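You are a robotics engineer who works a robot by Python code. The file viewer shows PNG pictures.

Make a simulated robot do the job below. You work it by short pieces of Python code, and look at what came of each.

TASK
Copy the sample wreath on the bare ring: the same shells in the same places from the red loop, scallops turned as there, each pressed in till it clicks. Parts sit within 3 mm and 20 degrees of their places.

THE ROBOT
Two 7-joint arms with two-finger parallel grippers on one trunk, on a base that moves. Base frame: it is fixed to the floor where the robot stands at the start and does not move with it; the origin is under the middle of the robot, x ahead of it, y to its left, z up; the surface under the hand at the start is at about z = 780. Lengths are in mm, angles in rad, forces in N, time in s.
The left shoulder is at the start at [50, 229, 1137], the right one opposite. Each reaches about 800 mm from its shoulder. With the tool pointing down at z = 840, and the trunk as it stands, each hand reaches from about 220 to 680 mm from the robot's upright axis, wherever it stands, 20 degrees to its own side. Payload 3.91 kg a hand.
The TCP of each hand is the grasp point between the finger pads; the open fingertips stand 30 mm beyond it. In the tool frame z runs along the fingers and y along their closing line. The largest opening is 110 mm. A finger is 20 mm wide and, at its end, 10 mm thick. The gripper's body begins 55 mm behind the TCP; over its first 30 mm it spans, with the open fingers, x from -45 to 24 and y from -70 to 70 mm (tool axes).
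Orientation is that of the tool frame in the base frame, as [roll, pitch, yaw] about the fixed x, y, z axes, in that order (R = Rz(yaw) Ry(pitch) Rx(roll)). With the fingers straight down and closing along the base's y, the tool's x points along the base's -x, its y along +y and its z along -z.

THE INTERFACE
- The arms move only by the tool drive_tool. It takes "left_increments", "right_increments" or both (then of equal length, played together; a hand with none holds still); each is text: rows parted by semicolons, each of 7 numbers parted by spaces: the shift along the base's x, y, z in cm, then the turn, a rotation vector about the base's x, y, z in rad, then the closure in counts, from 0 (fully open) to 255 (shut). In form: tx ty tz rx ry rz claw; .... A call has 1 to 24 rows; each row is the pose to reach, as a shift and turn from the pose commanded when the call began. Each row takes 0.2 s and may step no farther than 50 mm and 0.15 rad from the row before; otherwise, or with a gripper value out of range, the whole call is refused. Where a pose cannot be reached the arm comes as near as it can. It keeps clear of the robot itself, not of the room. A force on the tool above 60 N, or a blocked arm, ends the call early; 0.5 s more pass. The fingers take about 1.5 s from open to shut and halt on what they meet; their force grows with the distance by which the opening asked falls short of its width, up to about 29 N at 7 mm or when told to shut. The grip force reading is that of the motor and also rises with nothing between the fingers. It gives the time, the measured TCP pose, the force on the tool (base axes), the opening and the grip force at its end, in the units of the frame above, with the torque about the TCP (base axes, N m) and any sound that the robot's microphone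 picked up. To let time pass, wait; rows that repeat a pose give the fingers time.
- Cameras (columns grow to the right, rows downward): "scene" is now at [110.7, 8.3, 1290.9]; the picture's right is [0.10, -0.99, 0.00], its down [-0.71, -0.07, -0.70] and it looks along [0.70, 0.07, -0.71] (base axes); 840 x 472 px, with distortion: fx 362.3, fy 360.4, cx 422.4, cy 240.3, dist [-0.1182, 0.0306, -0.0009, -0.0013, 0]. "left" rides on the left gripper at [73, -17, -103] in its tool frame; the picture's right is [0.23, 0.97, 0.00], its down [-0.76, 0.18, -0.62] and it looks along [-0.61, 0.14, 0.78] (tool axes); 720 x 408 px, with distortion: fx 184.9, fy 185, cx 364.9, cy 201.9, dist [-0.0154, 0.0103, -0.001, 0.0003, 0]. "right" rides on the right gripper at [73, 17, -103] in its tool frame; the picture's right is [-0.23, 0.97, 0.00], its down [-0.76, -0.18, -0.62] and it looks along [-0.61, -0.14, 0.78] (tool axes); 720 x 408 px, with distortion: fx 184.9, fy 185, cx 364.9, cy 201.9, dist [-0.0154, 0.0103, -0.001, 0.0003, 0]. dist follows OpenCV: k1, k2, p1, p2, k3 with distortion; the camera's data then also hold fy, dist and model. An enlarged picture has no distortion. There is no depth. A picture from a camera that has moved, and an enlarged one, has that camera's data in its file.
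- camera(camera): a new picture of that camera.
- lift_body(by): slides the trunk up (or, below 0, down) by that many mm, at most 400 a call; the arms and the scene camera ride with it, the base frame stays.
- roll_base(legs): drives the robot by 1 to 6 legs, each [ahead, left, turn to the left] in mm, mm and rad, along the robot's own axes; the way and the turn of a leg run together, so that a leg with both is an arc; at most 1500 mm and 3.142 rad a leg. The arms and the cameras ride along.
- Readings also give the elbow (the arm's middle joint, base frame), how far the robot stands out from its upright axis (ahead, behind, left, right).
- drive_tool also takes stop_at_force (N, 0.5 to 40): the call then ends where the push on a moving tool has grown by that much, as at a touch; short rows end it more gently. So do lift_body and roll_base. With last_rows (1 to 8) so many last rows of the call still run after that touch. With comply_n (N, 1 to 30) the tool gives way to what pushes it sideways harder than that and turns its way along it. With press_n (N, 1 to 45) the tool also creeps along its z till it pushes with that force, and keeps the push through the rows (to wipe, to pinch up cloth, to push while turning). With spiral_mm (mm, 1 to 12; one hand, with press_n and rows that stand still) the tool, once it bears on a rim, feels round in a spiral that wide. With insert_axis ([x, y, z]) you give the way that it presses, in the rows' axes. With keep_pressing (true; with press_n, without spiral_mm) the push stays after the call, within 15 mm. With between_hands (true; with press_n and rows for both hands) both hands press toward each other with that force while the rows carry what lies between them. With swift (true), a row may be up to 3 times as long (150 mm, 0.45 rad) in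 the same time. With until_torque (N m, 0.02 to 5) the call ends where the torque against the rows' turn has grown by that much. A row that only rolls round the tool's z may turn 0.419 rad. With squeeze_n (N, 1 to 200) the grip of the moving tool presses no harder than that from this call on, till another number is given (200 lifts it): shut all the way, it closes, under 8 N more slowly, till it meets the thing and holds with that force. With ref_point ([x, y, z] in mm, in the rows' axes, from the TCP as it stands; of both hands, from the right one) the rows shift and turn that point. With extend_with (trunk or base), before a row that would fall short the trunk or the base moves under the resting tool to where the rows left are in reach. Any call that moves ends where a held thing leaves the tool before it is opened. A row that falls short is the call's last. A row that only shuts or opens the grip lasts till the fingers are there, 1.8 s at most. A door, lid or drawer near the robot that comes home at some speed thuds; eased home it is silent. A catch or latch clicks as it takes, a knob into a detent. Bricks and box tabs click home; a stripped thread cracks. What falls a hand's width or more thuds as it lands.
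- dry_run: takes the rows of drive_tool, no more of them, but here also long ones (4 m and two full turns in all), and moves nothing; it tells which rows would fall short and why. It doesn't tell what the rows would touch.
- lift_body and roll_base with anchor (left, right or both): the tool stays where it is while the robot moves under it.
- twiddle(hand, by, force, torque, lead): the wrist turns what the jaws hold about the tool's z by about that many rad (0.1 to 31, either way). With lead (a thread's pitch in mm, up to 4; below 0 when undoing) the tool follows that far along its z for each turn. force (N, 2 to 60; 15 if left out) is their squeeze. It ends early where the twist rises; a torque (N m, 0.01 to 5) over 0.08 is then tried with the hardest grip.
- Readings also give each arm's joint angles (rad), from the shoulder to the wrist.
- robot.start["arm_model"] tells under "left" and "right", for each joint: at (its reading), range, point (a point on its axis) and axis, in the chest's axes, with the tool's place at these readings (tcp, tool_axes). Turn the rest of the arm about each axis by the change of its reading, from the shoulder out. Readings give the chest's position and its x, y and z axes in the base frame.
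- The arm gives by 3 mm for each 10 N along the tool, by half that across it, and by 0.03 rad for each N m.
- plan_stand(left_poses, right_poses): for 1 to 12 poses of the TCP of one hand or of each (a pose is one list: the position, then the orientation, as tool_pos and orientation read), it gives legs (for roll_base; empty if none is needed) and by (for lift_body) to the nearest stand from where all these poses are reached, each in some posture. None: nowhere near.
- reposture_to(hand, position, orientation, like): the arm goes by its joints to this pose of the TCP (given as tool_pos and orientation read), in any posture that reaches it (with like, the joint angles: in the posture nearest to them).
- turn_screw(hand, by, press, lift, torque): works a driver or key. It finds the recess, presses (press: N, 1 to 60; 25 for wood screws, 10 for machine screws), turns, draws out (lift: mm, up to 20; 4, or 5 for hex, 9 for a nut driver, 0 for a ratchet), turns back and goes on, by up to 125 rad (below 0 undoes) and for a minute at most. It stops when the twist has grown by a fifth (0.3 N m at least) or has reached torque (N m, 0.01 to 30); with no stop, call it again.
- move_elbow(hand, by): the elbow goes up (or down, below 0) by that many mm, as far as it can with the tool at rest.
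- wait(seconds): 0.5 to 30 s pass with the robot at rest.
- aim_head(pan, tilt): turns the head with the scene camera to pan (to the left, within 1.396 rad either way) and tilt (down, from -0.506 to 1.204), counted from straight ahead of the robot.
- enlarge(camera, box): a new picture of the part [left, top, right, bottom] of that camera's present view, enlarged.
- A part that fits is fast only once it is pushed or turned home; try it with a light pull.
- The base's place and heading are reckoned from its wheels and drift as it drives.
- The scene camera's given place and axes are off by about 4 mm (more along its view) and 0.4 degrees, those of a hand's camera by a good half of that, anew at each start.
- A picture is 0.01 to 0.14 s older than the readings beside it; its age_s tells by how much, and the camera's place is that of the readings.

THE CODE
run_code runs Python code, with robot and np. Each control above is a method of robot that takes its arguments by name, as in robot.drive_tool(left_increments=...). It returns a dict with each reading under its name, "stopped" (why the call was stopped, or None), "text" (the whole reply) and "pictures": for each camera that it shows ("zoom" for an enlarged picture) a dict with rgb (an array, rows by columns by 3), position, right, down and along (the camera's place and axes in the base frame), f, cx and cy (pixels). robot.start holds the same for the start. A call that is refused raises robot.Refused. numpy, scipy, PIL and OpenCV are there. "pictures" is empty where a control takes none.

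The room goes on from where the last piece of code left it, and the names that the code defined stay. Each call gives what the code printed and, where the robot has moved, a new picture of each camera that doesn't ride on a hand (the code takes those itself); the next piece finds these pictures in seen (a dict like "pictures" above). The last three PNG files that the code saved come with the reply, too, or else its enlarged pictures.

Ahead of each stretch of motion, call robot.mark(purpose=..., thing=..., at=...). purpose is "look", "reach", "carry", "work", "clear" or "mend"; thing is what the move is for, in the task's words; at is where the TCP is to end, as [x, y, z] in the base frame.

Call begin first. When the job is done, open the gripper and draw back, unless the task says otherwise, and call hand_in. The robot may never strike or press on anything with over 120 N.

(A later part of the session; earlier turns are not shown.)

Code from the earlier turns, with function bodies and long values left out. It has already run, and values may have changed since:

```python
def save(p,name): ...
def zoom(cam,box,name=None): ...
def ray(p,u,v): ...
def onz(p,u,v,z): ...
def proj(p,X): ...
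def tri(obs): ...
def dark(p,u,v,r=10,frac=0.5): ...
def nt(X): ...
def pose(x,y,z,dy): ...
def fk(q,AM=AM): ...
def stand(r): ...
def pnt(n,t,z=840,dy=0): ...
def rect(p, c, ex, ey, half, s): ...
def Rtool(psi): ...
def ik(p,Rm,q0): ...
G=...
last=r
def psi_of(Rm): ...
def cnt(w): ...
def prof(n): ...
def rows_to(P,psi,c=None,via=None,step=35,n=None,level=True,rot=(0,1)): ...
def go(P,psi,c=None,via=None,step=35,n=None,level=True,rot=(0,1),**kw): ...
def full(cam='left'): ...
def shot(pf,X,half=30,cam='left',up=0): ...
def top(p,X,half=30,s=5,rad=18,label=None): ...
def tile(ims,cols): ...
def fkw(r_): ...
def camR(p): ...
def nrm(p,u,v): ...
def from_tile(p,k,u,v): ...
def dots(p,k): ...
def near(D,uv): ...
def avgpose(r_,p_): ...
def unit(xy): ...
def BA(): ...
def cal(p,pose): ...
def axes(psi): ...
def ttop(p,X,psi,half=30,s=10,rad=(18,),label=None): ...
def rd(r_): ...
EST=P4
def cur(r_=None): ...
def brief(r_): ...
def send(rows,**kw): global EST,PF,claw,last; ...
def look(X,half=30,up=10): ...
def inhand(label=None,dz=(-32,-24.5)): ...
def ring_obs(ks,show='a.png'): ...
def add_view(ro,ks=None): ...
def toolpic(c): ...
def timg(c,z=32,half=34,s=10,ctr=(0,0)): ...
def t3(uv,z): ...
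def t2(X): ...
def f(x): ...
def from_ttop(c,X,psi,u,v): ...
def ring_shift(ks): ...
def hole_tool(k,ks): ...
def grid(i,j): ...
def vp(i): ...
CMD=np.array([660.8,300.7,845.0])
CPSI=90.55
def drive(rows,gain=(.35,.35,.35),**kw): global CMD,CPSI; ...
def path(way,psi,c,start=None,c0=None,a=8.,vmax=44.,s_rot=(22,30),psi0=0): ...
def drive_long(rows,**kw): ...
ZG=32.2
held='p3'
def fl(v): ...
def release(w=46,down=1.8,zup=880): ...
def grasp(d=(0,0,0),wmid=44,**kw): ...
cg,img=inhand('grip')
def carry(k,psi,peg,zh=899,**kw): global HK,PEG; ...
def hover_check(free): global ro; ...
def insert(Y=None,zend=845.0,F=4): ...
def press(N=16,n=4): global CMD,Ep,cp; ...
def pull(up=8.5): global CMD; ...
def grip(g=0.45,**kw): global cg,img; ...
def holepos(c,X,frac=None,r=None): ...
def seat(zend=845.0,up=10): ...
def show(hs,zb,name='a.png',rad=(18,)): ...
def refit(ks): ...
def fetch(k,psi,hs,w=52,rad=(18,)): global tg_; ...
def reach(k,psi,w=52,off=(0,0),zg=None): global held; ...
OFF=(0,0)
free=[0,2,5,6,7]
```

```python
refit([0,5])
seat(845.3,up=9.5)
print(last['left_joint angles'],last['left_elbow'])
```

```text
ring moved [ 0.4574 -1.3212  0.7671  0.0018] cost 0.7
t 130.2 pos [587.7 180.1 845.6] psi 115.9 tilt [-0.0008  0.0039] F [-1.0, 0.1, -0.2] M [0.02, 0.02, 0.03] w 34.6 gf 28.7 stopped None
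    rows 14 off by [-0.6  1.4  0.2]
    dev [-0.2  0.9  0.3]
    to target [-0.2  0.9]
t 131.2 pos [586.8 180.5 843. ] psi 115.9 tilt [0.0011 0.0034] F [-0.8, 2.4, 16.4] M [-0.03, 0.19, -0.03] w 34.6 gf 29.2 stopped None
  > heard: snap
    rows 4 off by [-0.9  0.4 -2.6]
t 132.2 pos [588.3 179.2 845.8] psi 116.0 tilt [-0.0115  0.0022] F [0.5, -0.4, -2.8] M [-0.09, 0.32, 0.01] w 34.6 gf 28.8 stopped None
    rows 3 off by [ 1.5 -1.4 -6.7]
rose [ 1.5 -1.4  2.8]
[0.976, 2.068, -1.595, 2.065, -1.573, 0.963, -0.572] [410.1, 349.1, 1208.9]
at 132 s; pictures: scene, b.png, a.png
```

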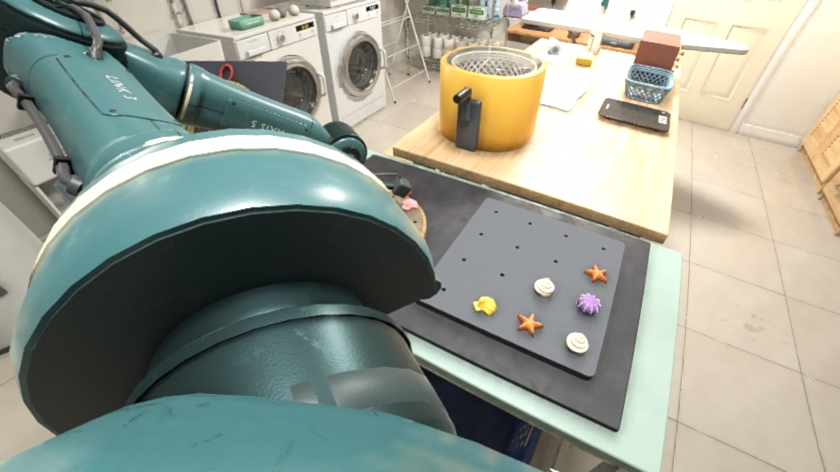

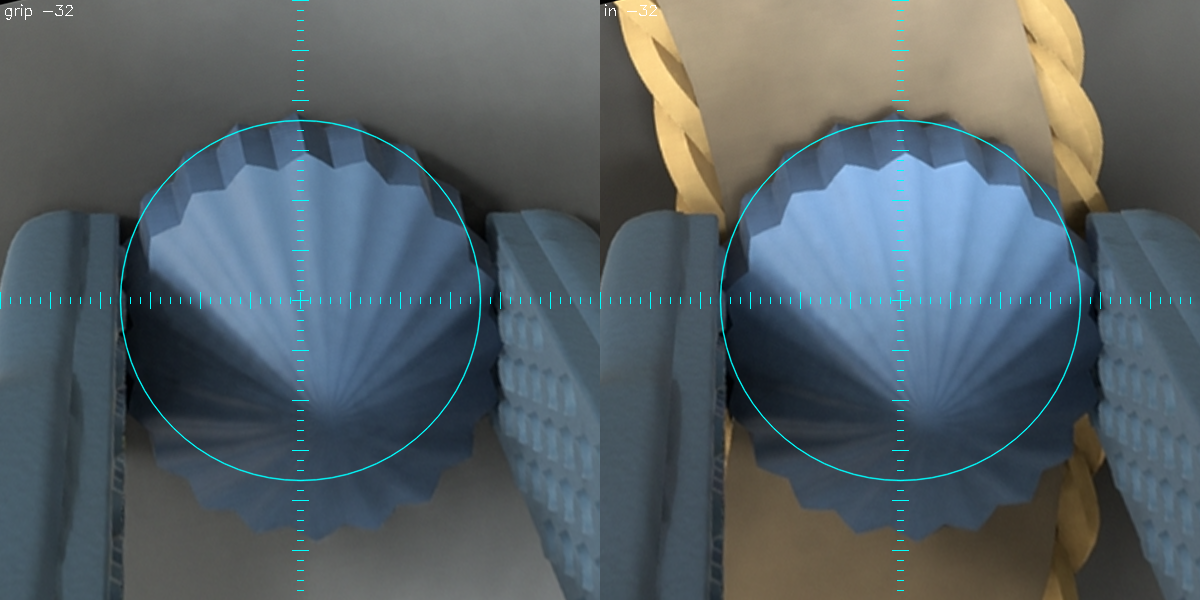

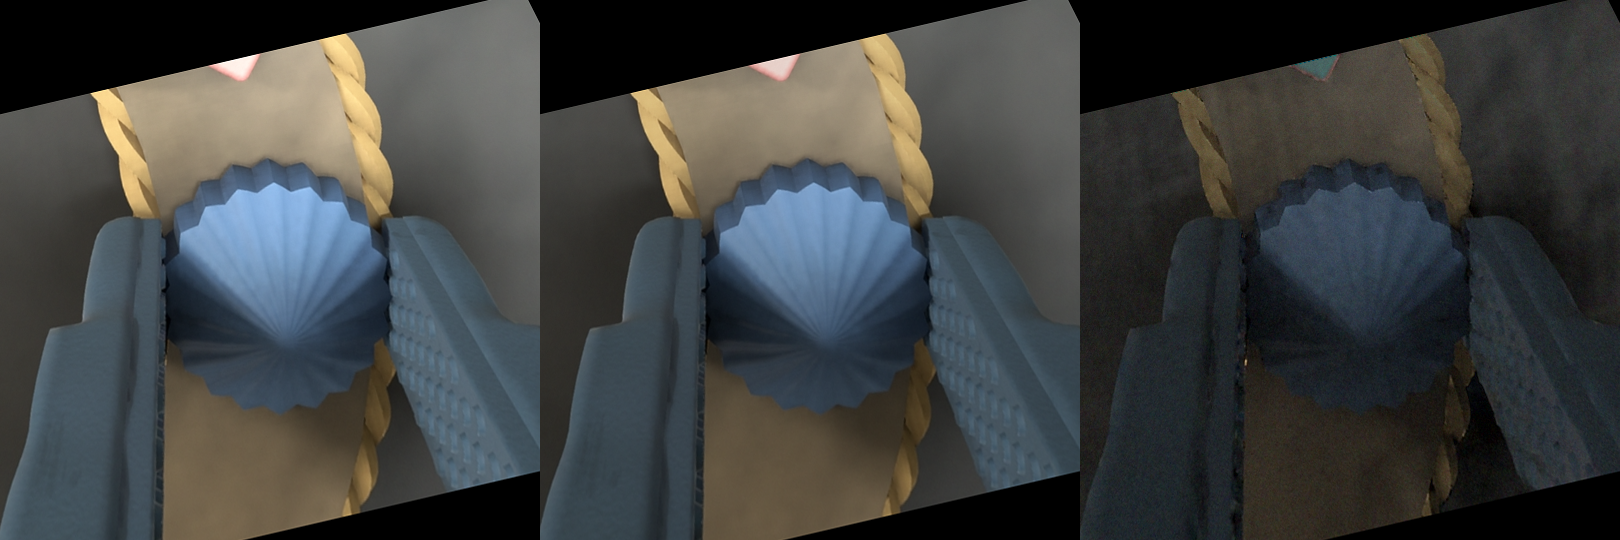

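```python
def grip(g=0.45,wmid=44,**kw):
    global cg,img
    ex,ey=axes(CPSI);d=(grid(*G[held])+[0,0,ZG]+OFF[0]*ex+OFF[1]*ey-EST[0])*g
    grasp(d,wmid=wmid,**kw);t=EST[1].T@(grid(*G[held])-EST[0]);print('tray hole in tool',np.round(t,1))
    cg,img=inhand('grip');return t
OFF=(0,2.9);ZG=31.4
release(down=max(0,EST[0][2]-Ep[0][2])+.4)
reach('s2',124,w=56);t=EST[1].T@(grid(*G[held])-EST[0]);print('before',np.round(t,1),last['left_joint angles'])
show((4,13.4),t[2],rad=(5.2,23))
```

```text
t 132.9 pos [587.3 179.4 845.1] psi 116.0 tilt [-0.0024  0.004 ] F [-1.2, 0.6, 0.9] M [-0.02, 0.01, -0.03] w 45.6 gf 0.0 stopped None
    rows 2 off by [-1.   0.2  2.5]
    dev [-0.5 -0.   1.9]
t 136.6 pos [ 509.  -127.6  837.4] psi 123.9 tilt [0.     0.0036] F [-0.4, 1.2, -1.0] M [-0.01, 0.03, -0.03] w 56.0 gf 0.0 stopped None
    rows 15 off by [-2.   0.7 -0.5]
    dev [-2.4  0.7  0.4]
before [ 1.5 -4.9 31.8] [0.972, 1.133, -1.267, 2.124, -1.908, 1.494, 0.539]
at 137 s; pictures: scene, a.png
```

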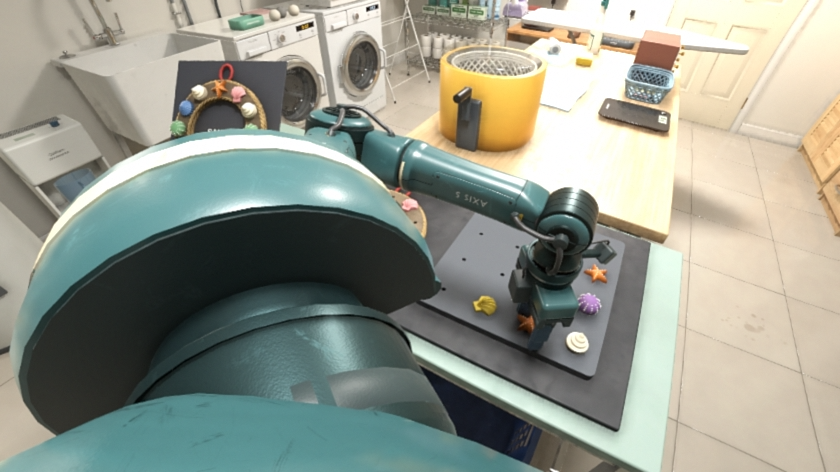

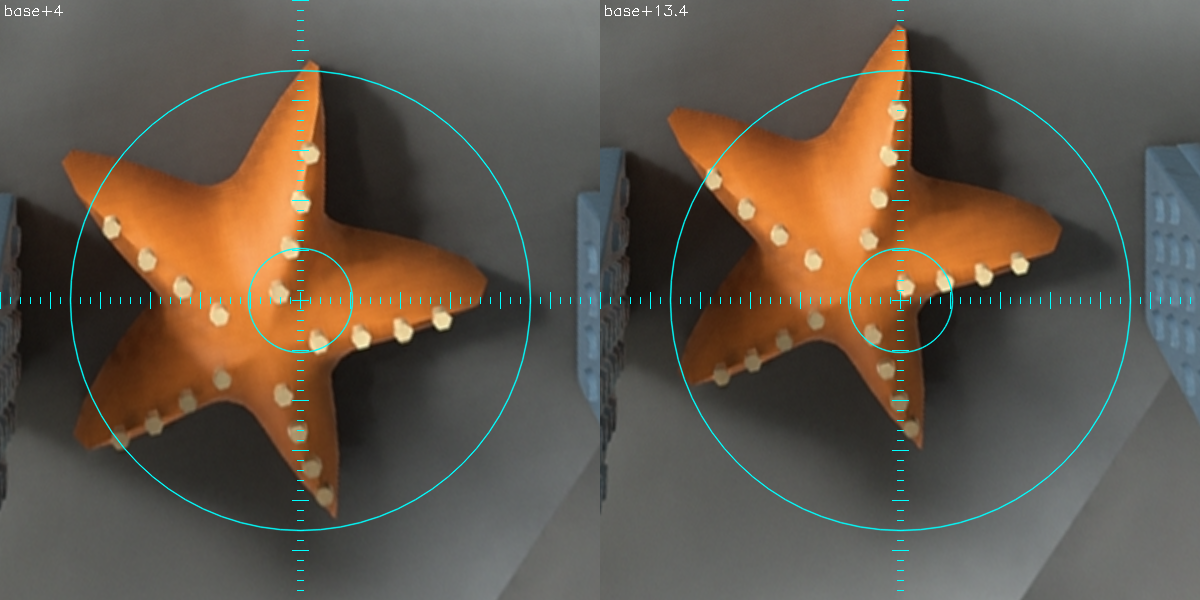

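```python
tg_=grip(0.5,wmid=49)
show((4,13.4),tg_[2],rad=(5.2,23));zoom('scene',[505,300,565,355],'b.png')
```

```text
t 137.8 pos [ 511.1 -127.2  837.4] psi 124.0 tilt [-0.0006  0.0019] F [-0.2, 0.0, 3.2] M [-0.04, 0.01, 0.03] w 38.2 gf 29.1 stopped None
    rows 3 off by [1.  0.8 0.2]
    dev [-0.6  1.2  0.5]
tray hole in tool [ 1.2 -2.8 31.8]
at 138 s; pictures: scene, a.png, b.png
```

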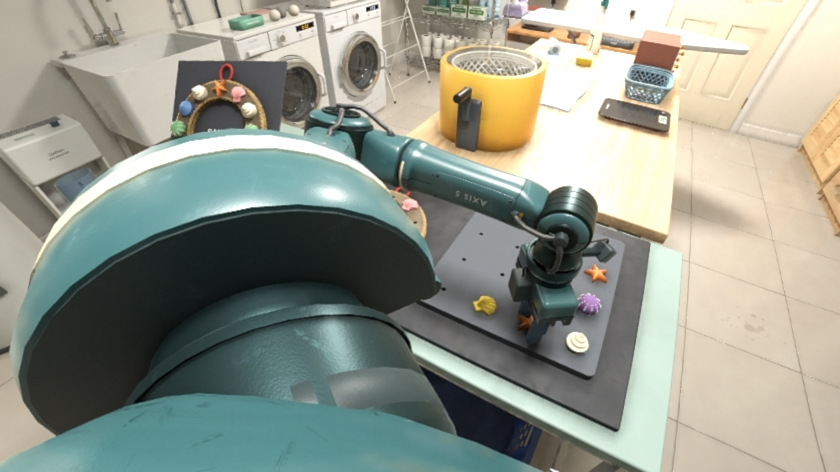

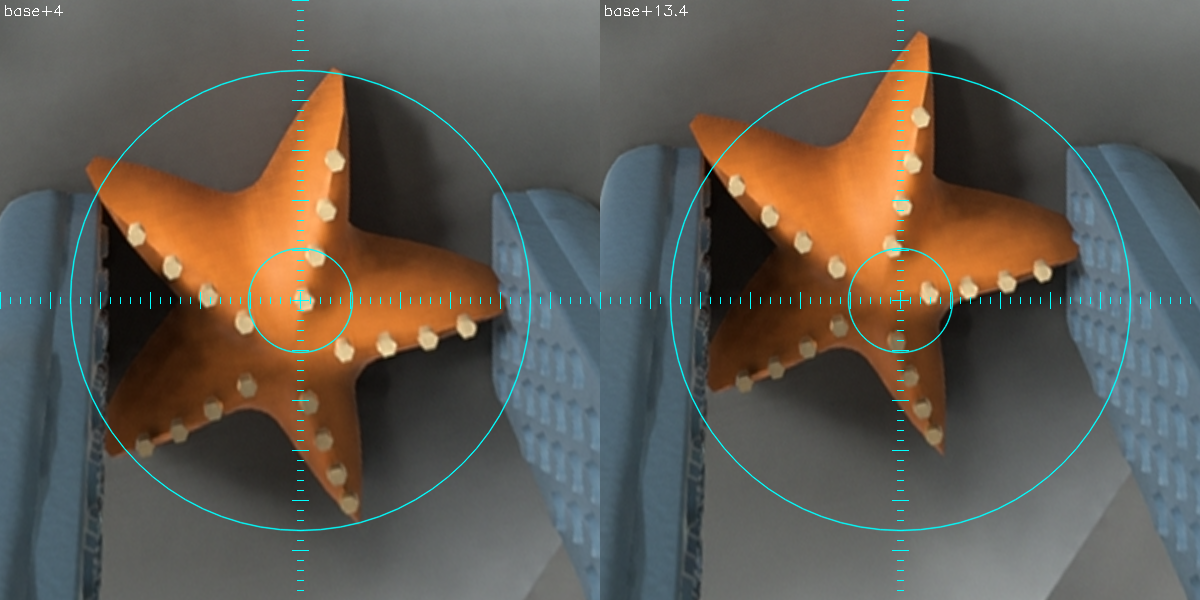

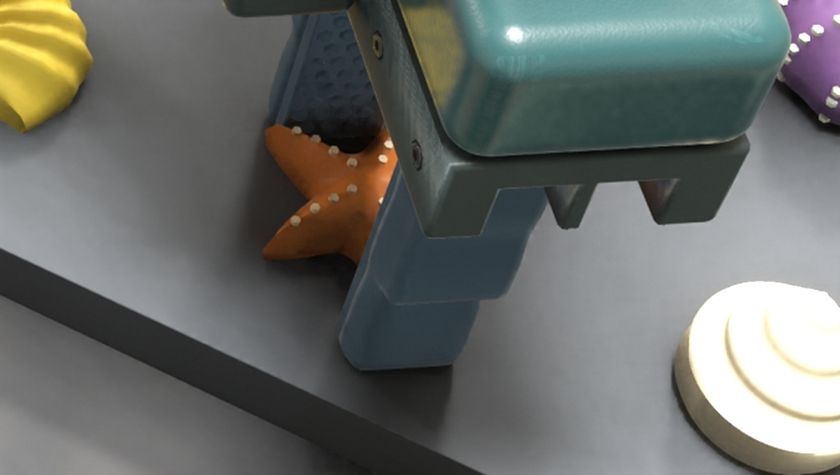

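```python
carry(6,90.5,(0.5,-2.15),zh=903)
free=[0,2,6,7]
hover_check(free);show((4,13.4),tg_[2],name='c.png',rad=(5.2,23))
```

```text
t 141.6 pos [586.7 231.5 903.9] psi 90.2 tilt [-0.0029  0.0017] F [0.1, 0.9, -0.3] M [-0.01, 0.02, -0.03] w 38.2 gf 29.0 stopped None
    rows 17 off by [-0.4 -0.8  0.6]
    dev [-0.8  0.   0.9]
0 dn,dt [-0.2   0.21]
6 dn,dt [-1.  0.]
7 dn,dt [0.03 0.41]
at 142 s; pictures: scene, b.png, a.png, c.png
```

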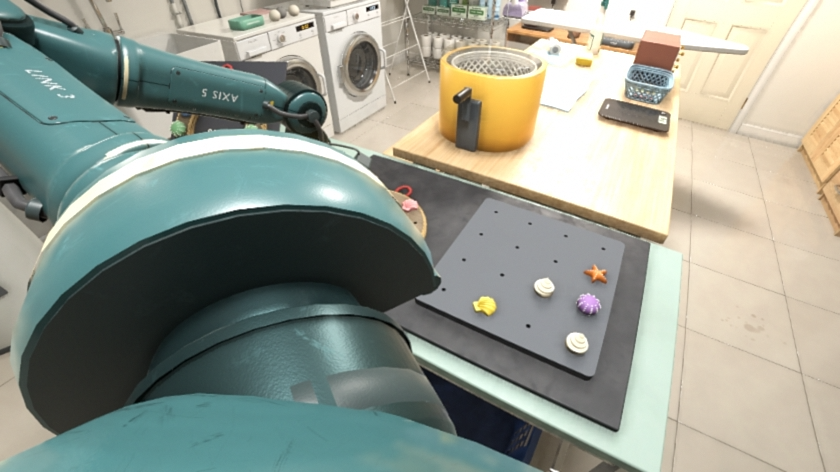

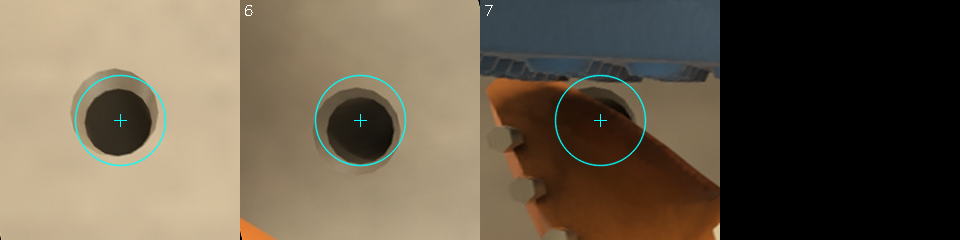

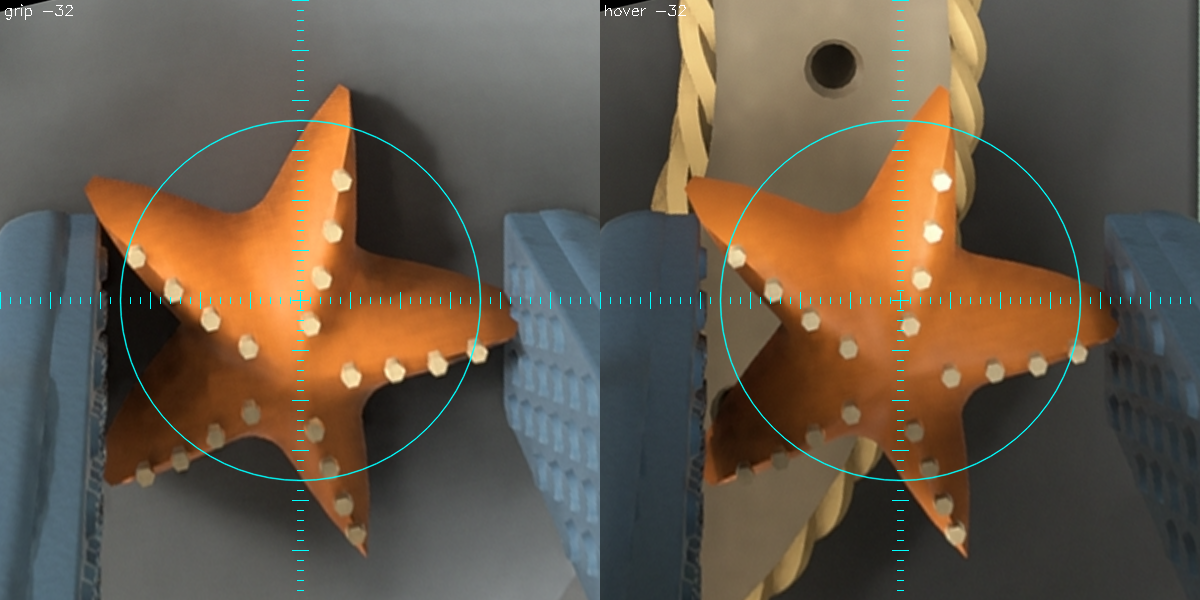

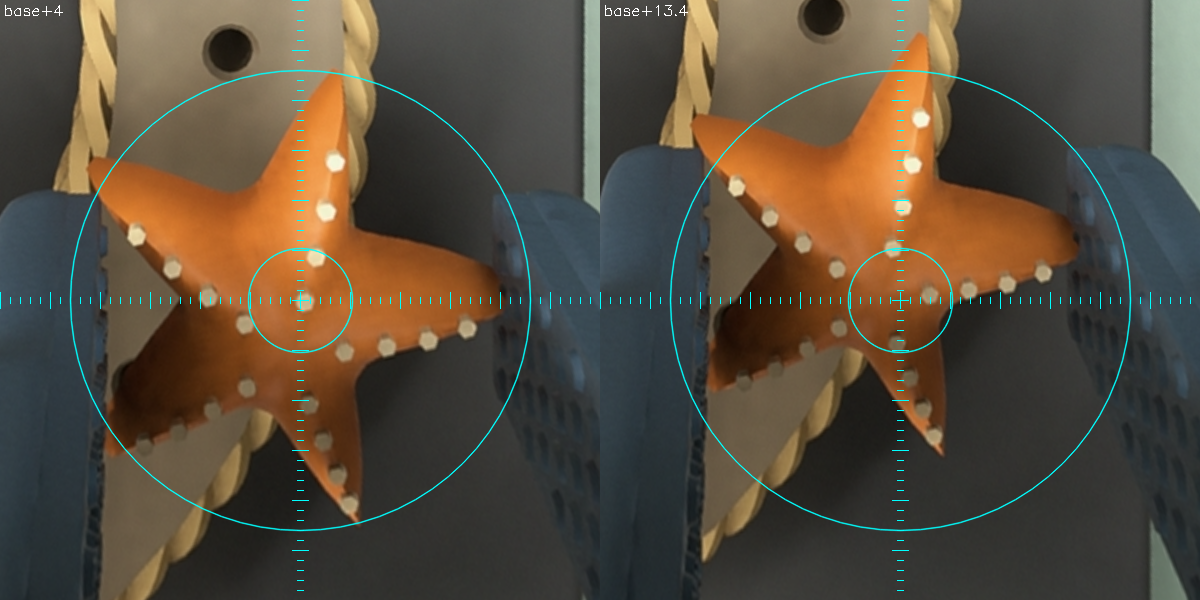

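```python
PEG=np.array([0.4,-2.1])
refit([0,6])
seat(845.0,up=9.0)
```

```text
ring moved [-0.9461  0.1167  0.6728  0.001 ] cost 0.6
t 145.0 pos [587.5 231.7 844.3] psi 90.2 tilt [-0.0028  0.0026] F [-0.3, 0.7, -0.3] M [-0.05, 0.01, -0.02] w 38.2 gf 29.0 stopped None
    rows 15 off by [ 1.5  0.2 -1.3]
    dev [ 1.   0.3 -0.7]
    to target [1.  0.3]
t 146.1 pos [587.4 232.2 843.1] psi 90.4 tilt [0.0023 0.0005] F [-1.6, 1.8, 15.4] M [-0.05, 0.12, -0.03] w 38.2 gf 29.4 stopped None
  > heard: snap
    rows 4 off by [-0.1  0.5 -1.2]
t 147.0 pos [587.6 230.8 845.7] psi 90.3 tilt [0.0016 0.0021] F [-0.2, 0.1, -0.3] M [0.04, -0.01, -0.01] w 38.2 gf 28.5 stopped None
  > heard: pop
    rows 3 off by [ 0.2 -1.3 -6.3]
rose [ 0.2 -1.3  2.7]
at 147 s; pictures: scene, b.png, a.png
```

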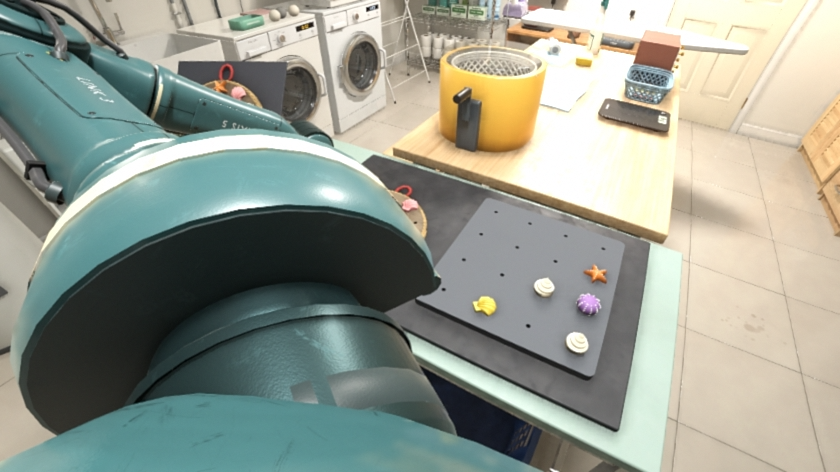

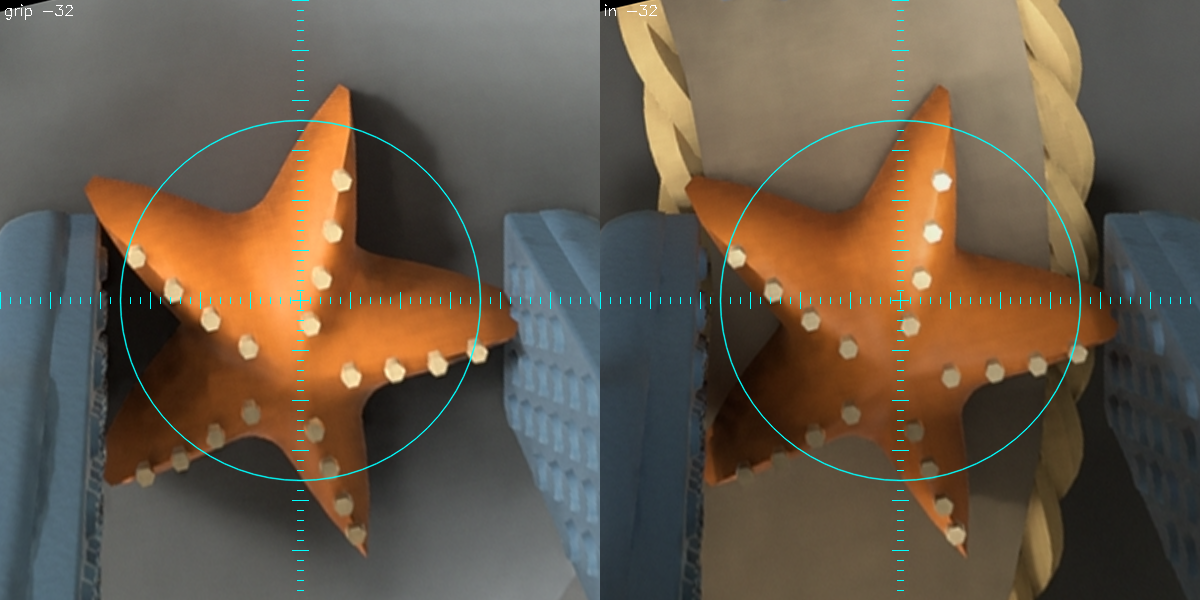

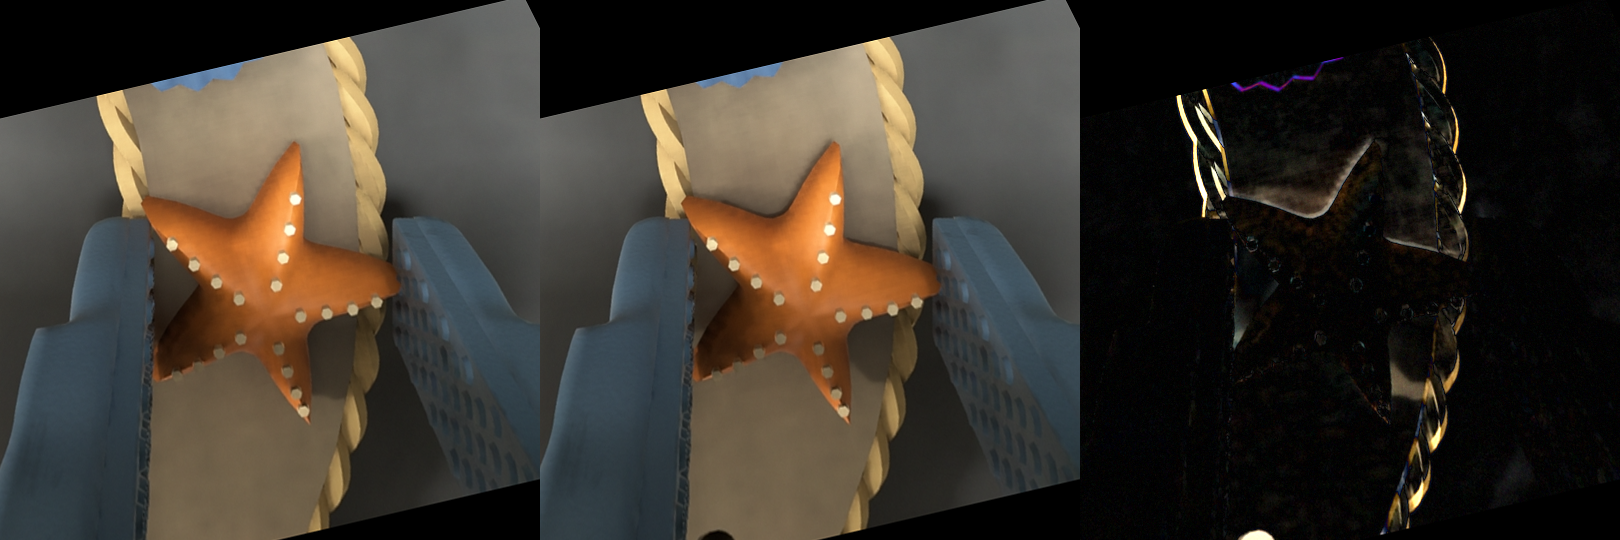

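```python
robot.mark(purpose="mend",thing="orange starfish",at=fl([EST[0][0],EST[0][1],843]))
drive([np.r_[0,0,z,0,0,0,255] for z in (3,8,12,14,14,12,9,6,3.5,1.5,-0.5)],stop_at_force=4,gain=(.2,.2,.3))
c_,im=inhand('in');save(tile([img[0],im[0]],2),'b.png')
if EST[0][2]<847.5 and last['stopped'] is None: print(press())
```

```text
t 149.6 pos [586.7 231.8 844. ] psi 90.3 tilt [ 0.0013 -0.0012] F [-0.9, -0.7, -1.0] M [-0.07, 0.02, -0.01] w 38.2 gf 29.0 stopped None
    rows 11 off by [-0.9  1.  -1.2]
    dev [-0.   0.4 -1.3]
t 150.6 pos [586.7 231.9 841.9] psi 90.3 tilt [ 0.0026 -0.0028] F [-1.0, -1.8, 15.3] M [-0.19, 0.05, -0.05] w 38.2 gf 29.2 stopped None
  > heard: snap
    rows 4 off by [ 0.   0.1 -2.1]
True
at 151 s; pictures: scene, b.png
```

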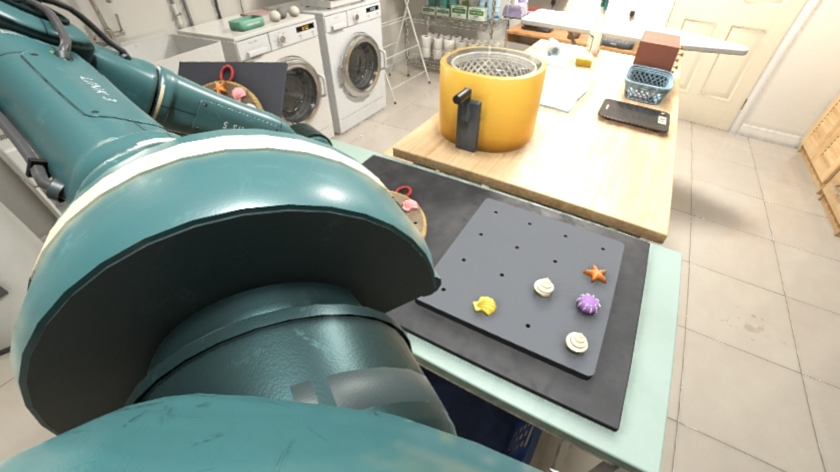

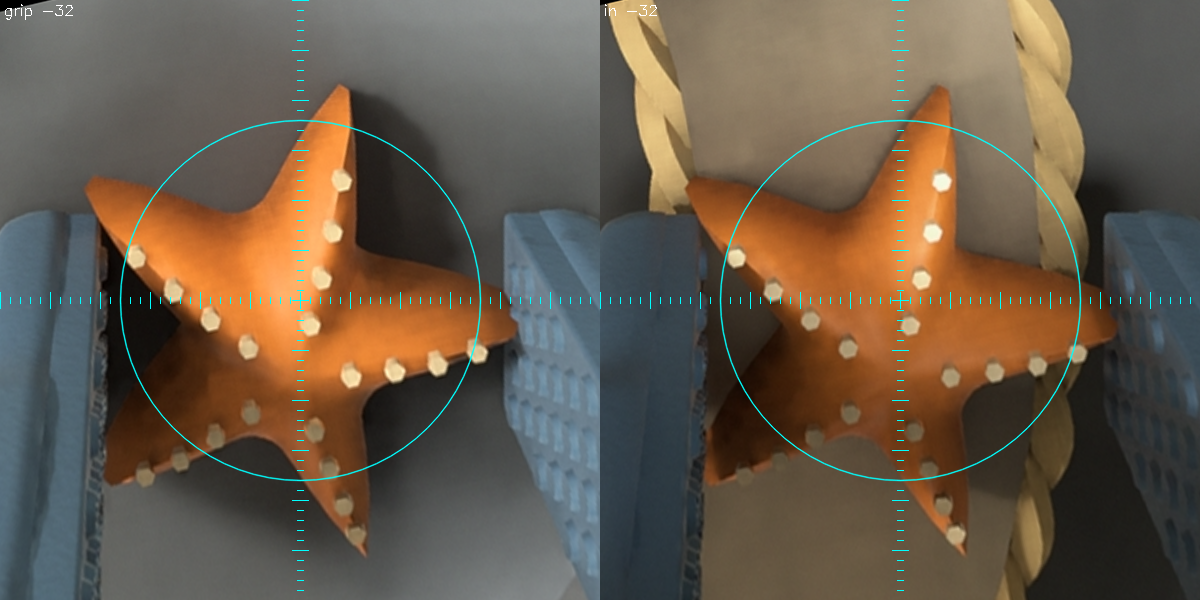

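```python
def pull(up=6.5):
    global CMD
    r_=send([np.r_[0,0,up*f,0,0,0,255] for f in (.35,.63,.83,.94,1)])
    CMD[2]=EST[0][2]-r_['left_wrist_force'][2]*0.3
    cq,_=inhand('pulled');a=timg(cp,half=45,s=6);b=timg(cq,half=45,s=6)
    save(np.hstack([a,b,np.clip(np.abs(a.astype(int)-b)*3,0,255).astype(np.uint8)]),'a.png');print('rose',np.round(EST[0]-Ep[0],1))
pull(6.6)
```

```text
t 151.7 pos [587.1 232.4 841.6] psi 90.3 tilt [ 0.0021 -0.0036] F [0.7, -2.1, 0.0] M [-0.11, -0.05, -0.02] w 38.2 gf 29.0 stopped None
    rows 5 off by [ 0.4  0.4 -6.9]
rose [ 0.4  0.4 -0.3]
at 152 s; pictures: scene, a.png
```

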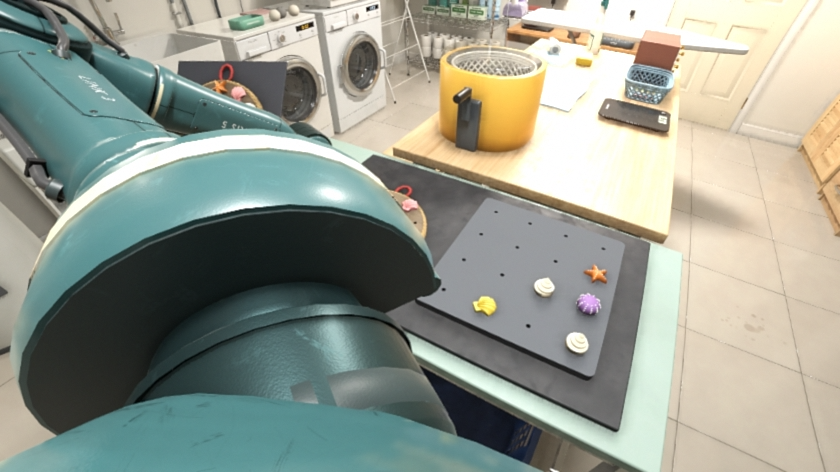

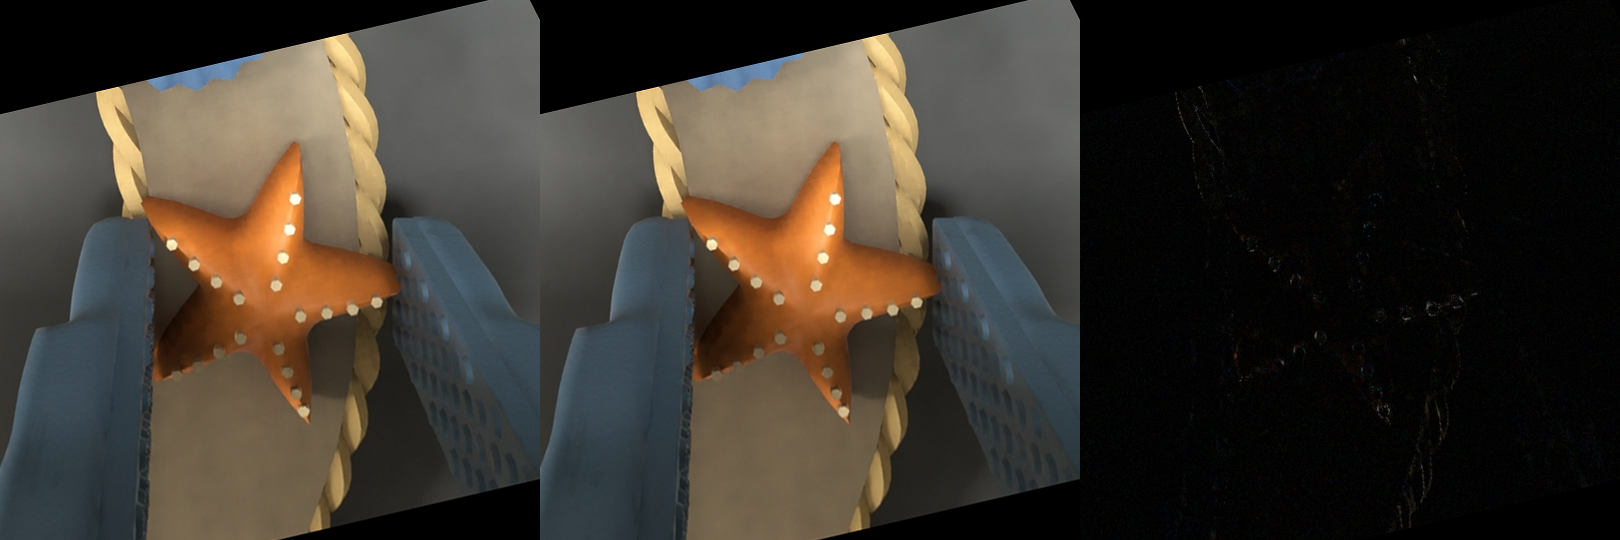

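```python
r_=send([np.r_[0,0,z,0,0,0,255] for z in (.4,.8,.8,.8)])
CMD[2]=EST[0][2]-r_['left_wrist_force'][2]*0.3
cq,_=inhand('pulled');a=timg(cp,half=45,s=6);b=timg(cq,half=45,s=6)
save(np.hstack([a,b,np.clip(np.abs(a.astype(int)-b)*3,0,255).astype(np.uint8)]),'a.png');print('rose',np.round(EST[0]-Ep[0],1))
print([l for l in r_['text'].split('\n') if 'mean' in l])
```

```text
t 152.6 pos [587.1 233.5 842.9] psi 90.2 tilt [ 0.0011 -0.0024] F [-0.2, -0.3, -1.6] M [-0.09, 0.02, -0.1] w 38.2 gf 29.0 stopped None
    rows 4 off by [0.  1.1 0.5]
rose [0.4 1.6 1. ]
['left_mean force: [0.45, -0.29, -1.75]', 'right_mean force: [-0.22, -0.19, -0.08]']
at 153 s; pictures: scene, a.png
```

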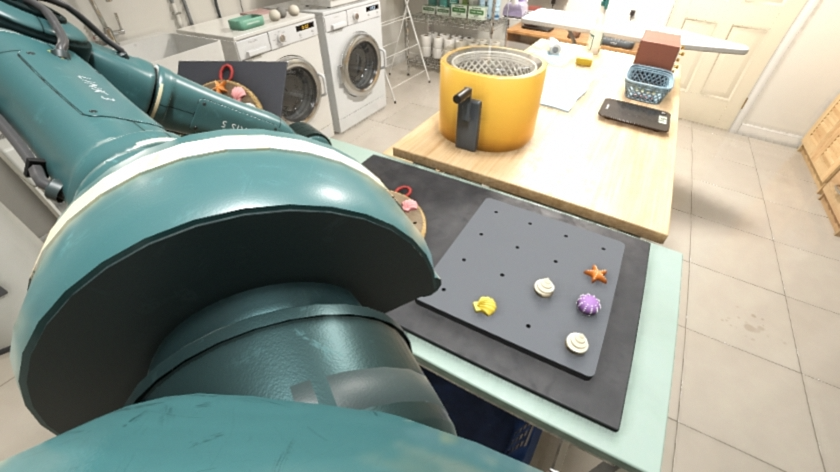

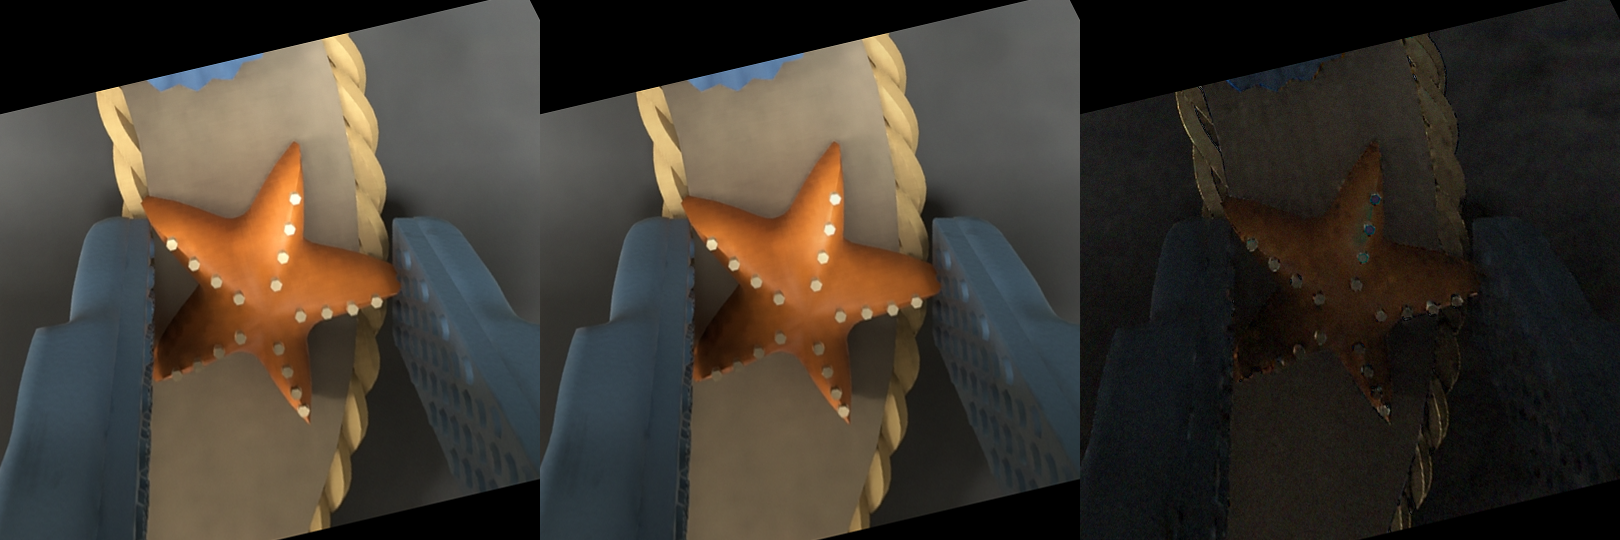

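```python
OFF=(0,2.3);ZG=31.6
release(w=48,down=1.0)
reach('s1',81.7,w=56);t=EST[1].T@(grid(*G[held])-EST[0]);print('before',np.round(t,1),last['left_joint angles'])
show((4,13.4),t[2],rad=(5.2,23))
```

```text
t 153.3 pos [587.2 233.6 843. ] psi 90.3 tilt [ 0.0013 -0.0027] F [0.3, -1.0, -0.1] M [-0.01, 0.0, -0.01] w 47.2 gf 0.1 stopped None
    rows 2 off by [0.1 0.1 1.1]
    dev [0.5 2.1 0.7]
t 157.4 pos [ 645.  -244.1  837.2] psi 81.5 tilt [-0.0013 -0.0032] F [0.2, -0.1, 0.4] M [0.02, -0.02, 0.05] w 53.8 gf 0.0 stopped None
    rows 19 off by [ 0.5 -1.7 -0.3]
    dev [ 0.9 -0.   0. ]
before [ 0.3 -1.5 31.6] [1.124, 0.749, -1.201, 1.335, -1.895, 1.545, -0.637]
at 157 s; pictures: scene, a.png
```

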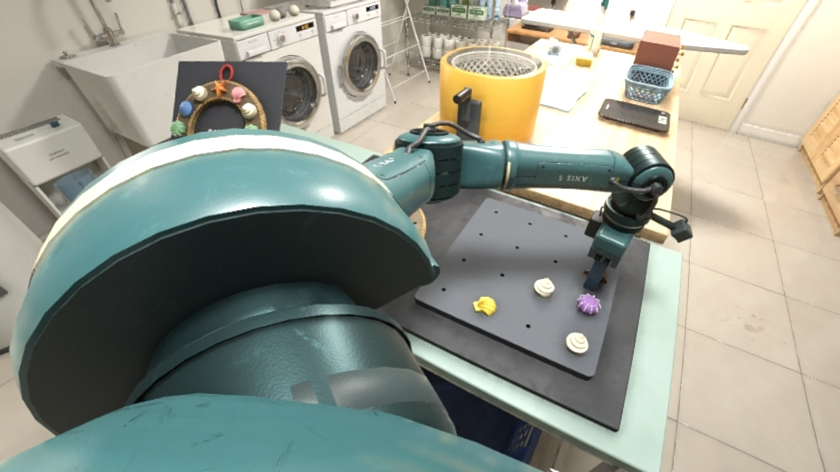

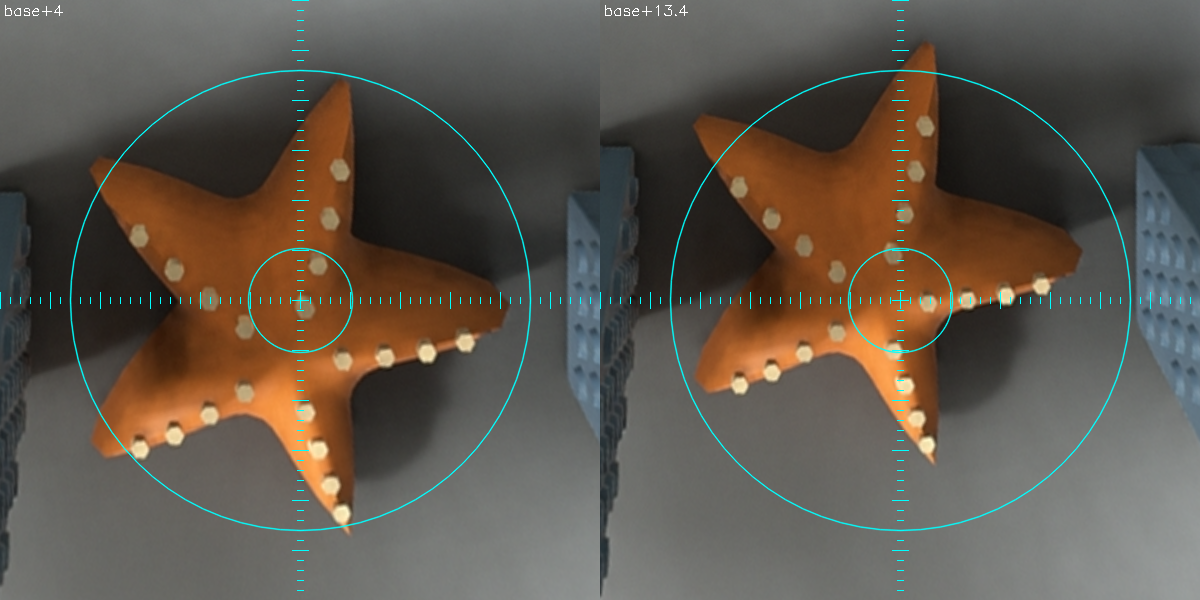

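```python
drive([np.r_[0,0,0,0,0,0,255]])
tg_=EST[1].T@(grid(*G[held])-EST[0]);cg,img=inhand('grip')
if 36.5<last['left_grip_width']<41:
    RS=np.array([0,1.,0]);carry(0,90.5,(0,-2.15),zh=904);RS=np.zeros(3)
    hover_check([0,2,7])
show((4,13.4),tg_[2],name='c.png',rad=(5.2,23))
```

```text
t 158.1 pos [ 645.  -244.1  837.2] psi 81.5 tilt [-0.0014 -0.0028] F [-0.1, 0.5, 0.5] M [0.01, 0.02, 0.0] w 38.5 gf 28.6 stopped None
    rows 1 off by [-0.  0. -0.]
    dev [ 0.6  0.  -0. ]
t 162.0 pos [776.3 176.6 903.3] psi 90.5 tilt [0.0018 0.0011] F [-0.4, -0.7, -0.3] M [-0.02, -0.02, 0.03] w 38.5 gf 29.1 stopped None
    rows 18 off by [-2.   1.4 -0.6]
    dev [-1.6  1.4 -0.7]
0 dn,dt [-0.2   0.65]
2 dn,dt [-0.36  0.69]
7 dn,dt [0.19 0.61]
at 162 s; pictures: scene, b.png, a.png, c.png
```

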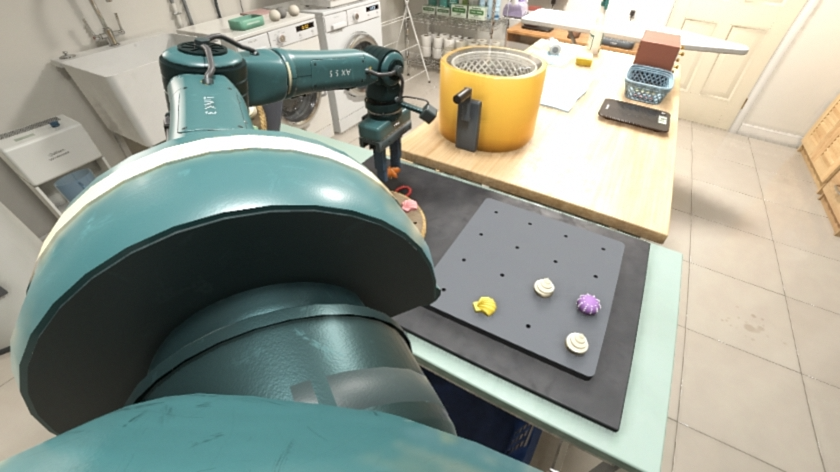

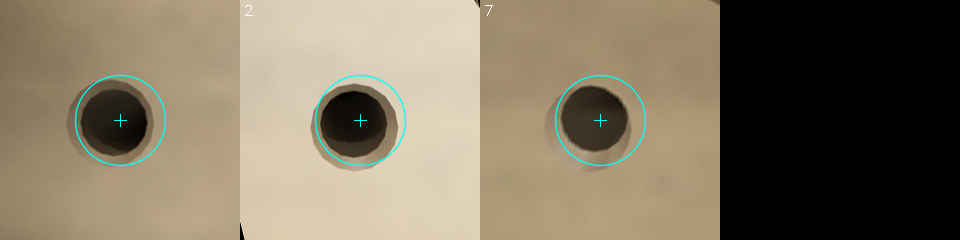

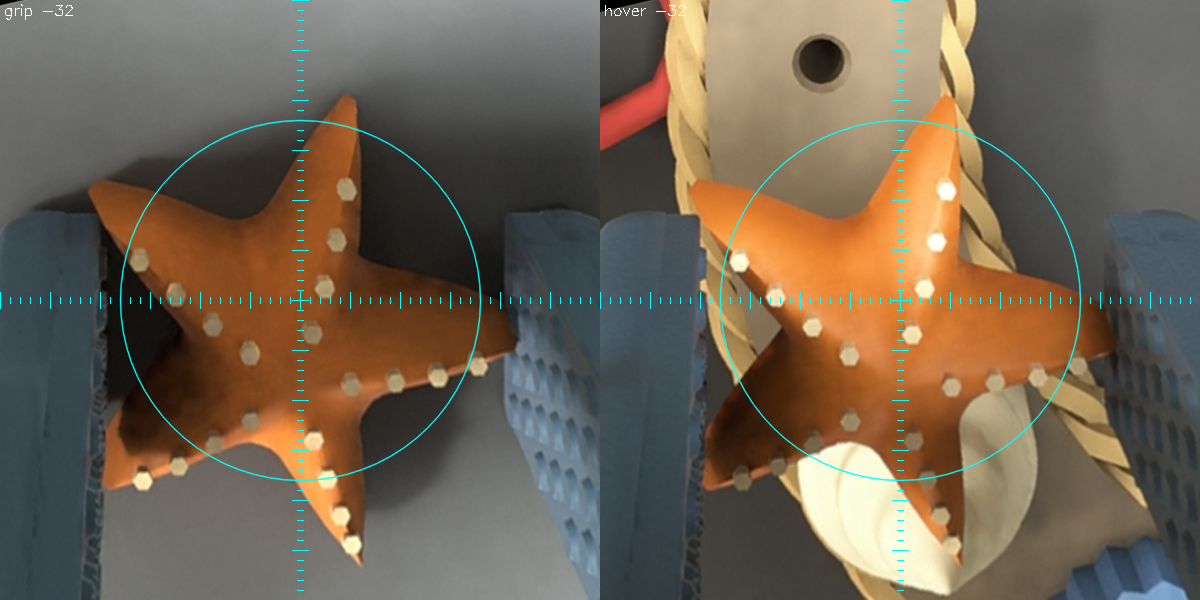

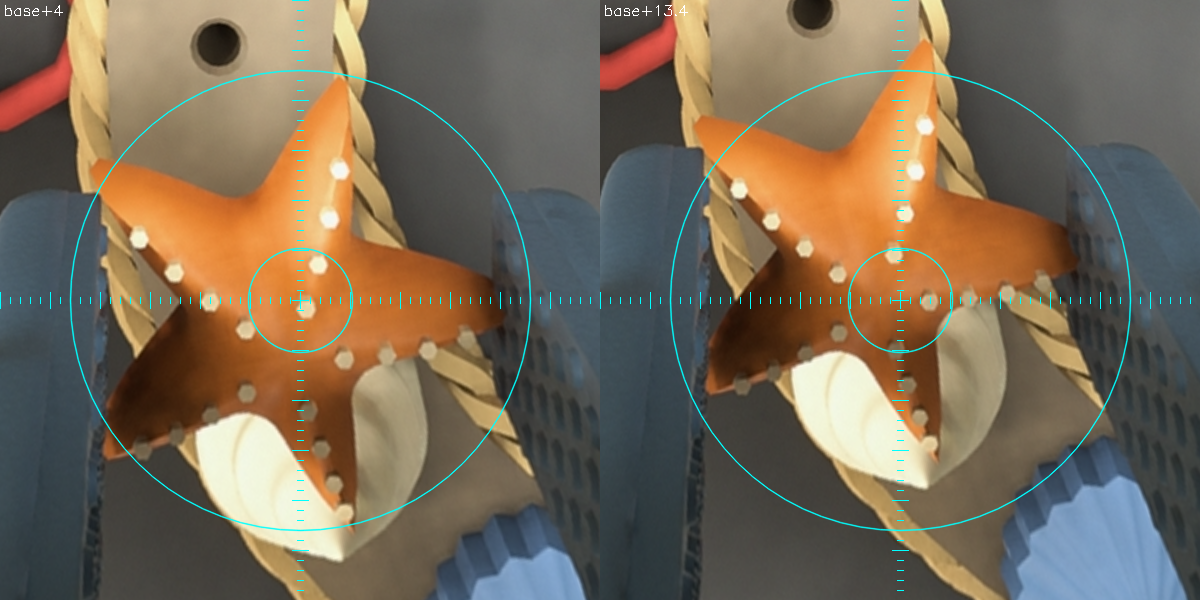

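```python
def seat(zend,k):
    r_=insert(zend=zend)
    c_,im=inhand('in');save(tile([img[0],im[0]],2),'b.png')
    if EST[0][2]<zend+2.5 and abs(r_['left_wrist_force'][2])<8:
        if press(): pull((last['left_wrist_force'][2]+16)/2*k+0.6)
PEG=np.array([-0.2,-2.1])
refit([0,2,7])
seat(845.0,0.49)
```

```text
ring moved [ 0.0126  0.8099 -0.1901 -0.0008] cost 0.5
t 165.4 pos [778.8 175.  845.8] psi 90.5 tilt [0.0027 0.0008] F [0.1, 0.4, -0.4] M [-0.02, -0.03, 0.01] w 38.2 gf 29.0 stopped None
    rows 15 off by [ 2.  -0.7  1.3]
    dev [1.  0.2 0.8]
    to target [1.  0.2]
t 166.4 pos [778.4 175.3 842.2] psi 90.6 tilt [ 0.0041 -0.0013] F [-1.4, -0.4, 15.8] M [-0.02, 0.16, -0.05] w 38.2 gf 29.3 stopped None
  > heard: snap
    rows 4 off by [-0.5  0.3 -3.7]
t 167.8 pos [778.3 174.6 841.9] psi 90.6 tilt [ 0.0011 -0.    ] F [-0.4, -0.2, -2.9] M [-0.09, 0.06, 0.05] w 38.2 gf 28.8 stopped None
    rows 5 off by [-0.  -0.7 -8.6]
rose [-0.  -0.7 -0.2]
at 168 s; pictures: scene, b.png, a.png
```

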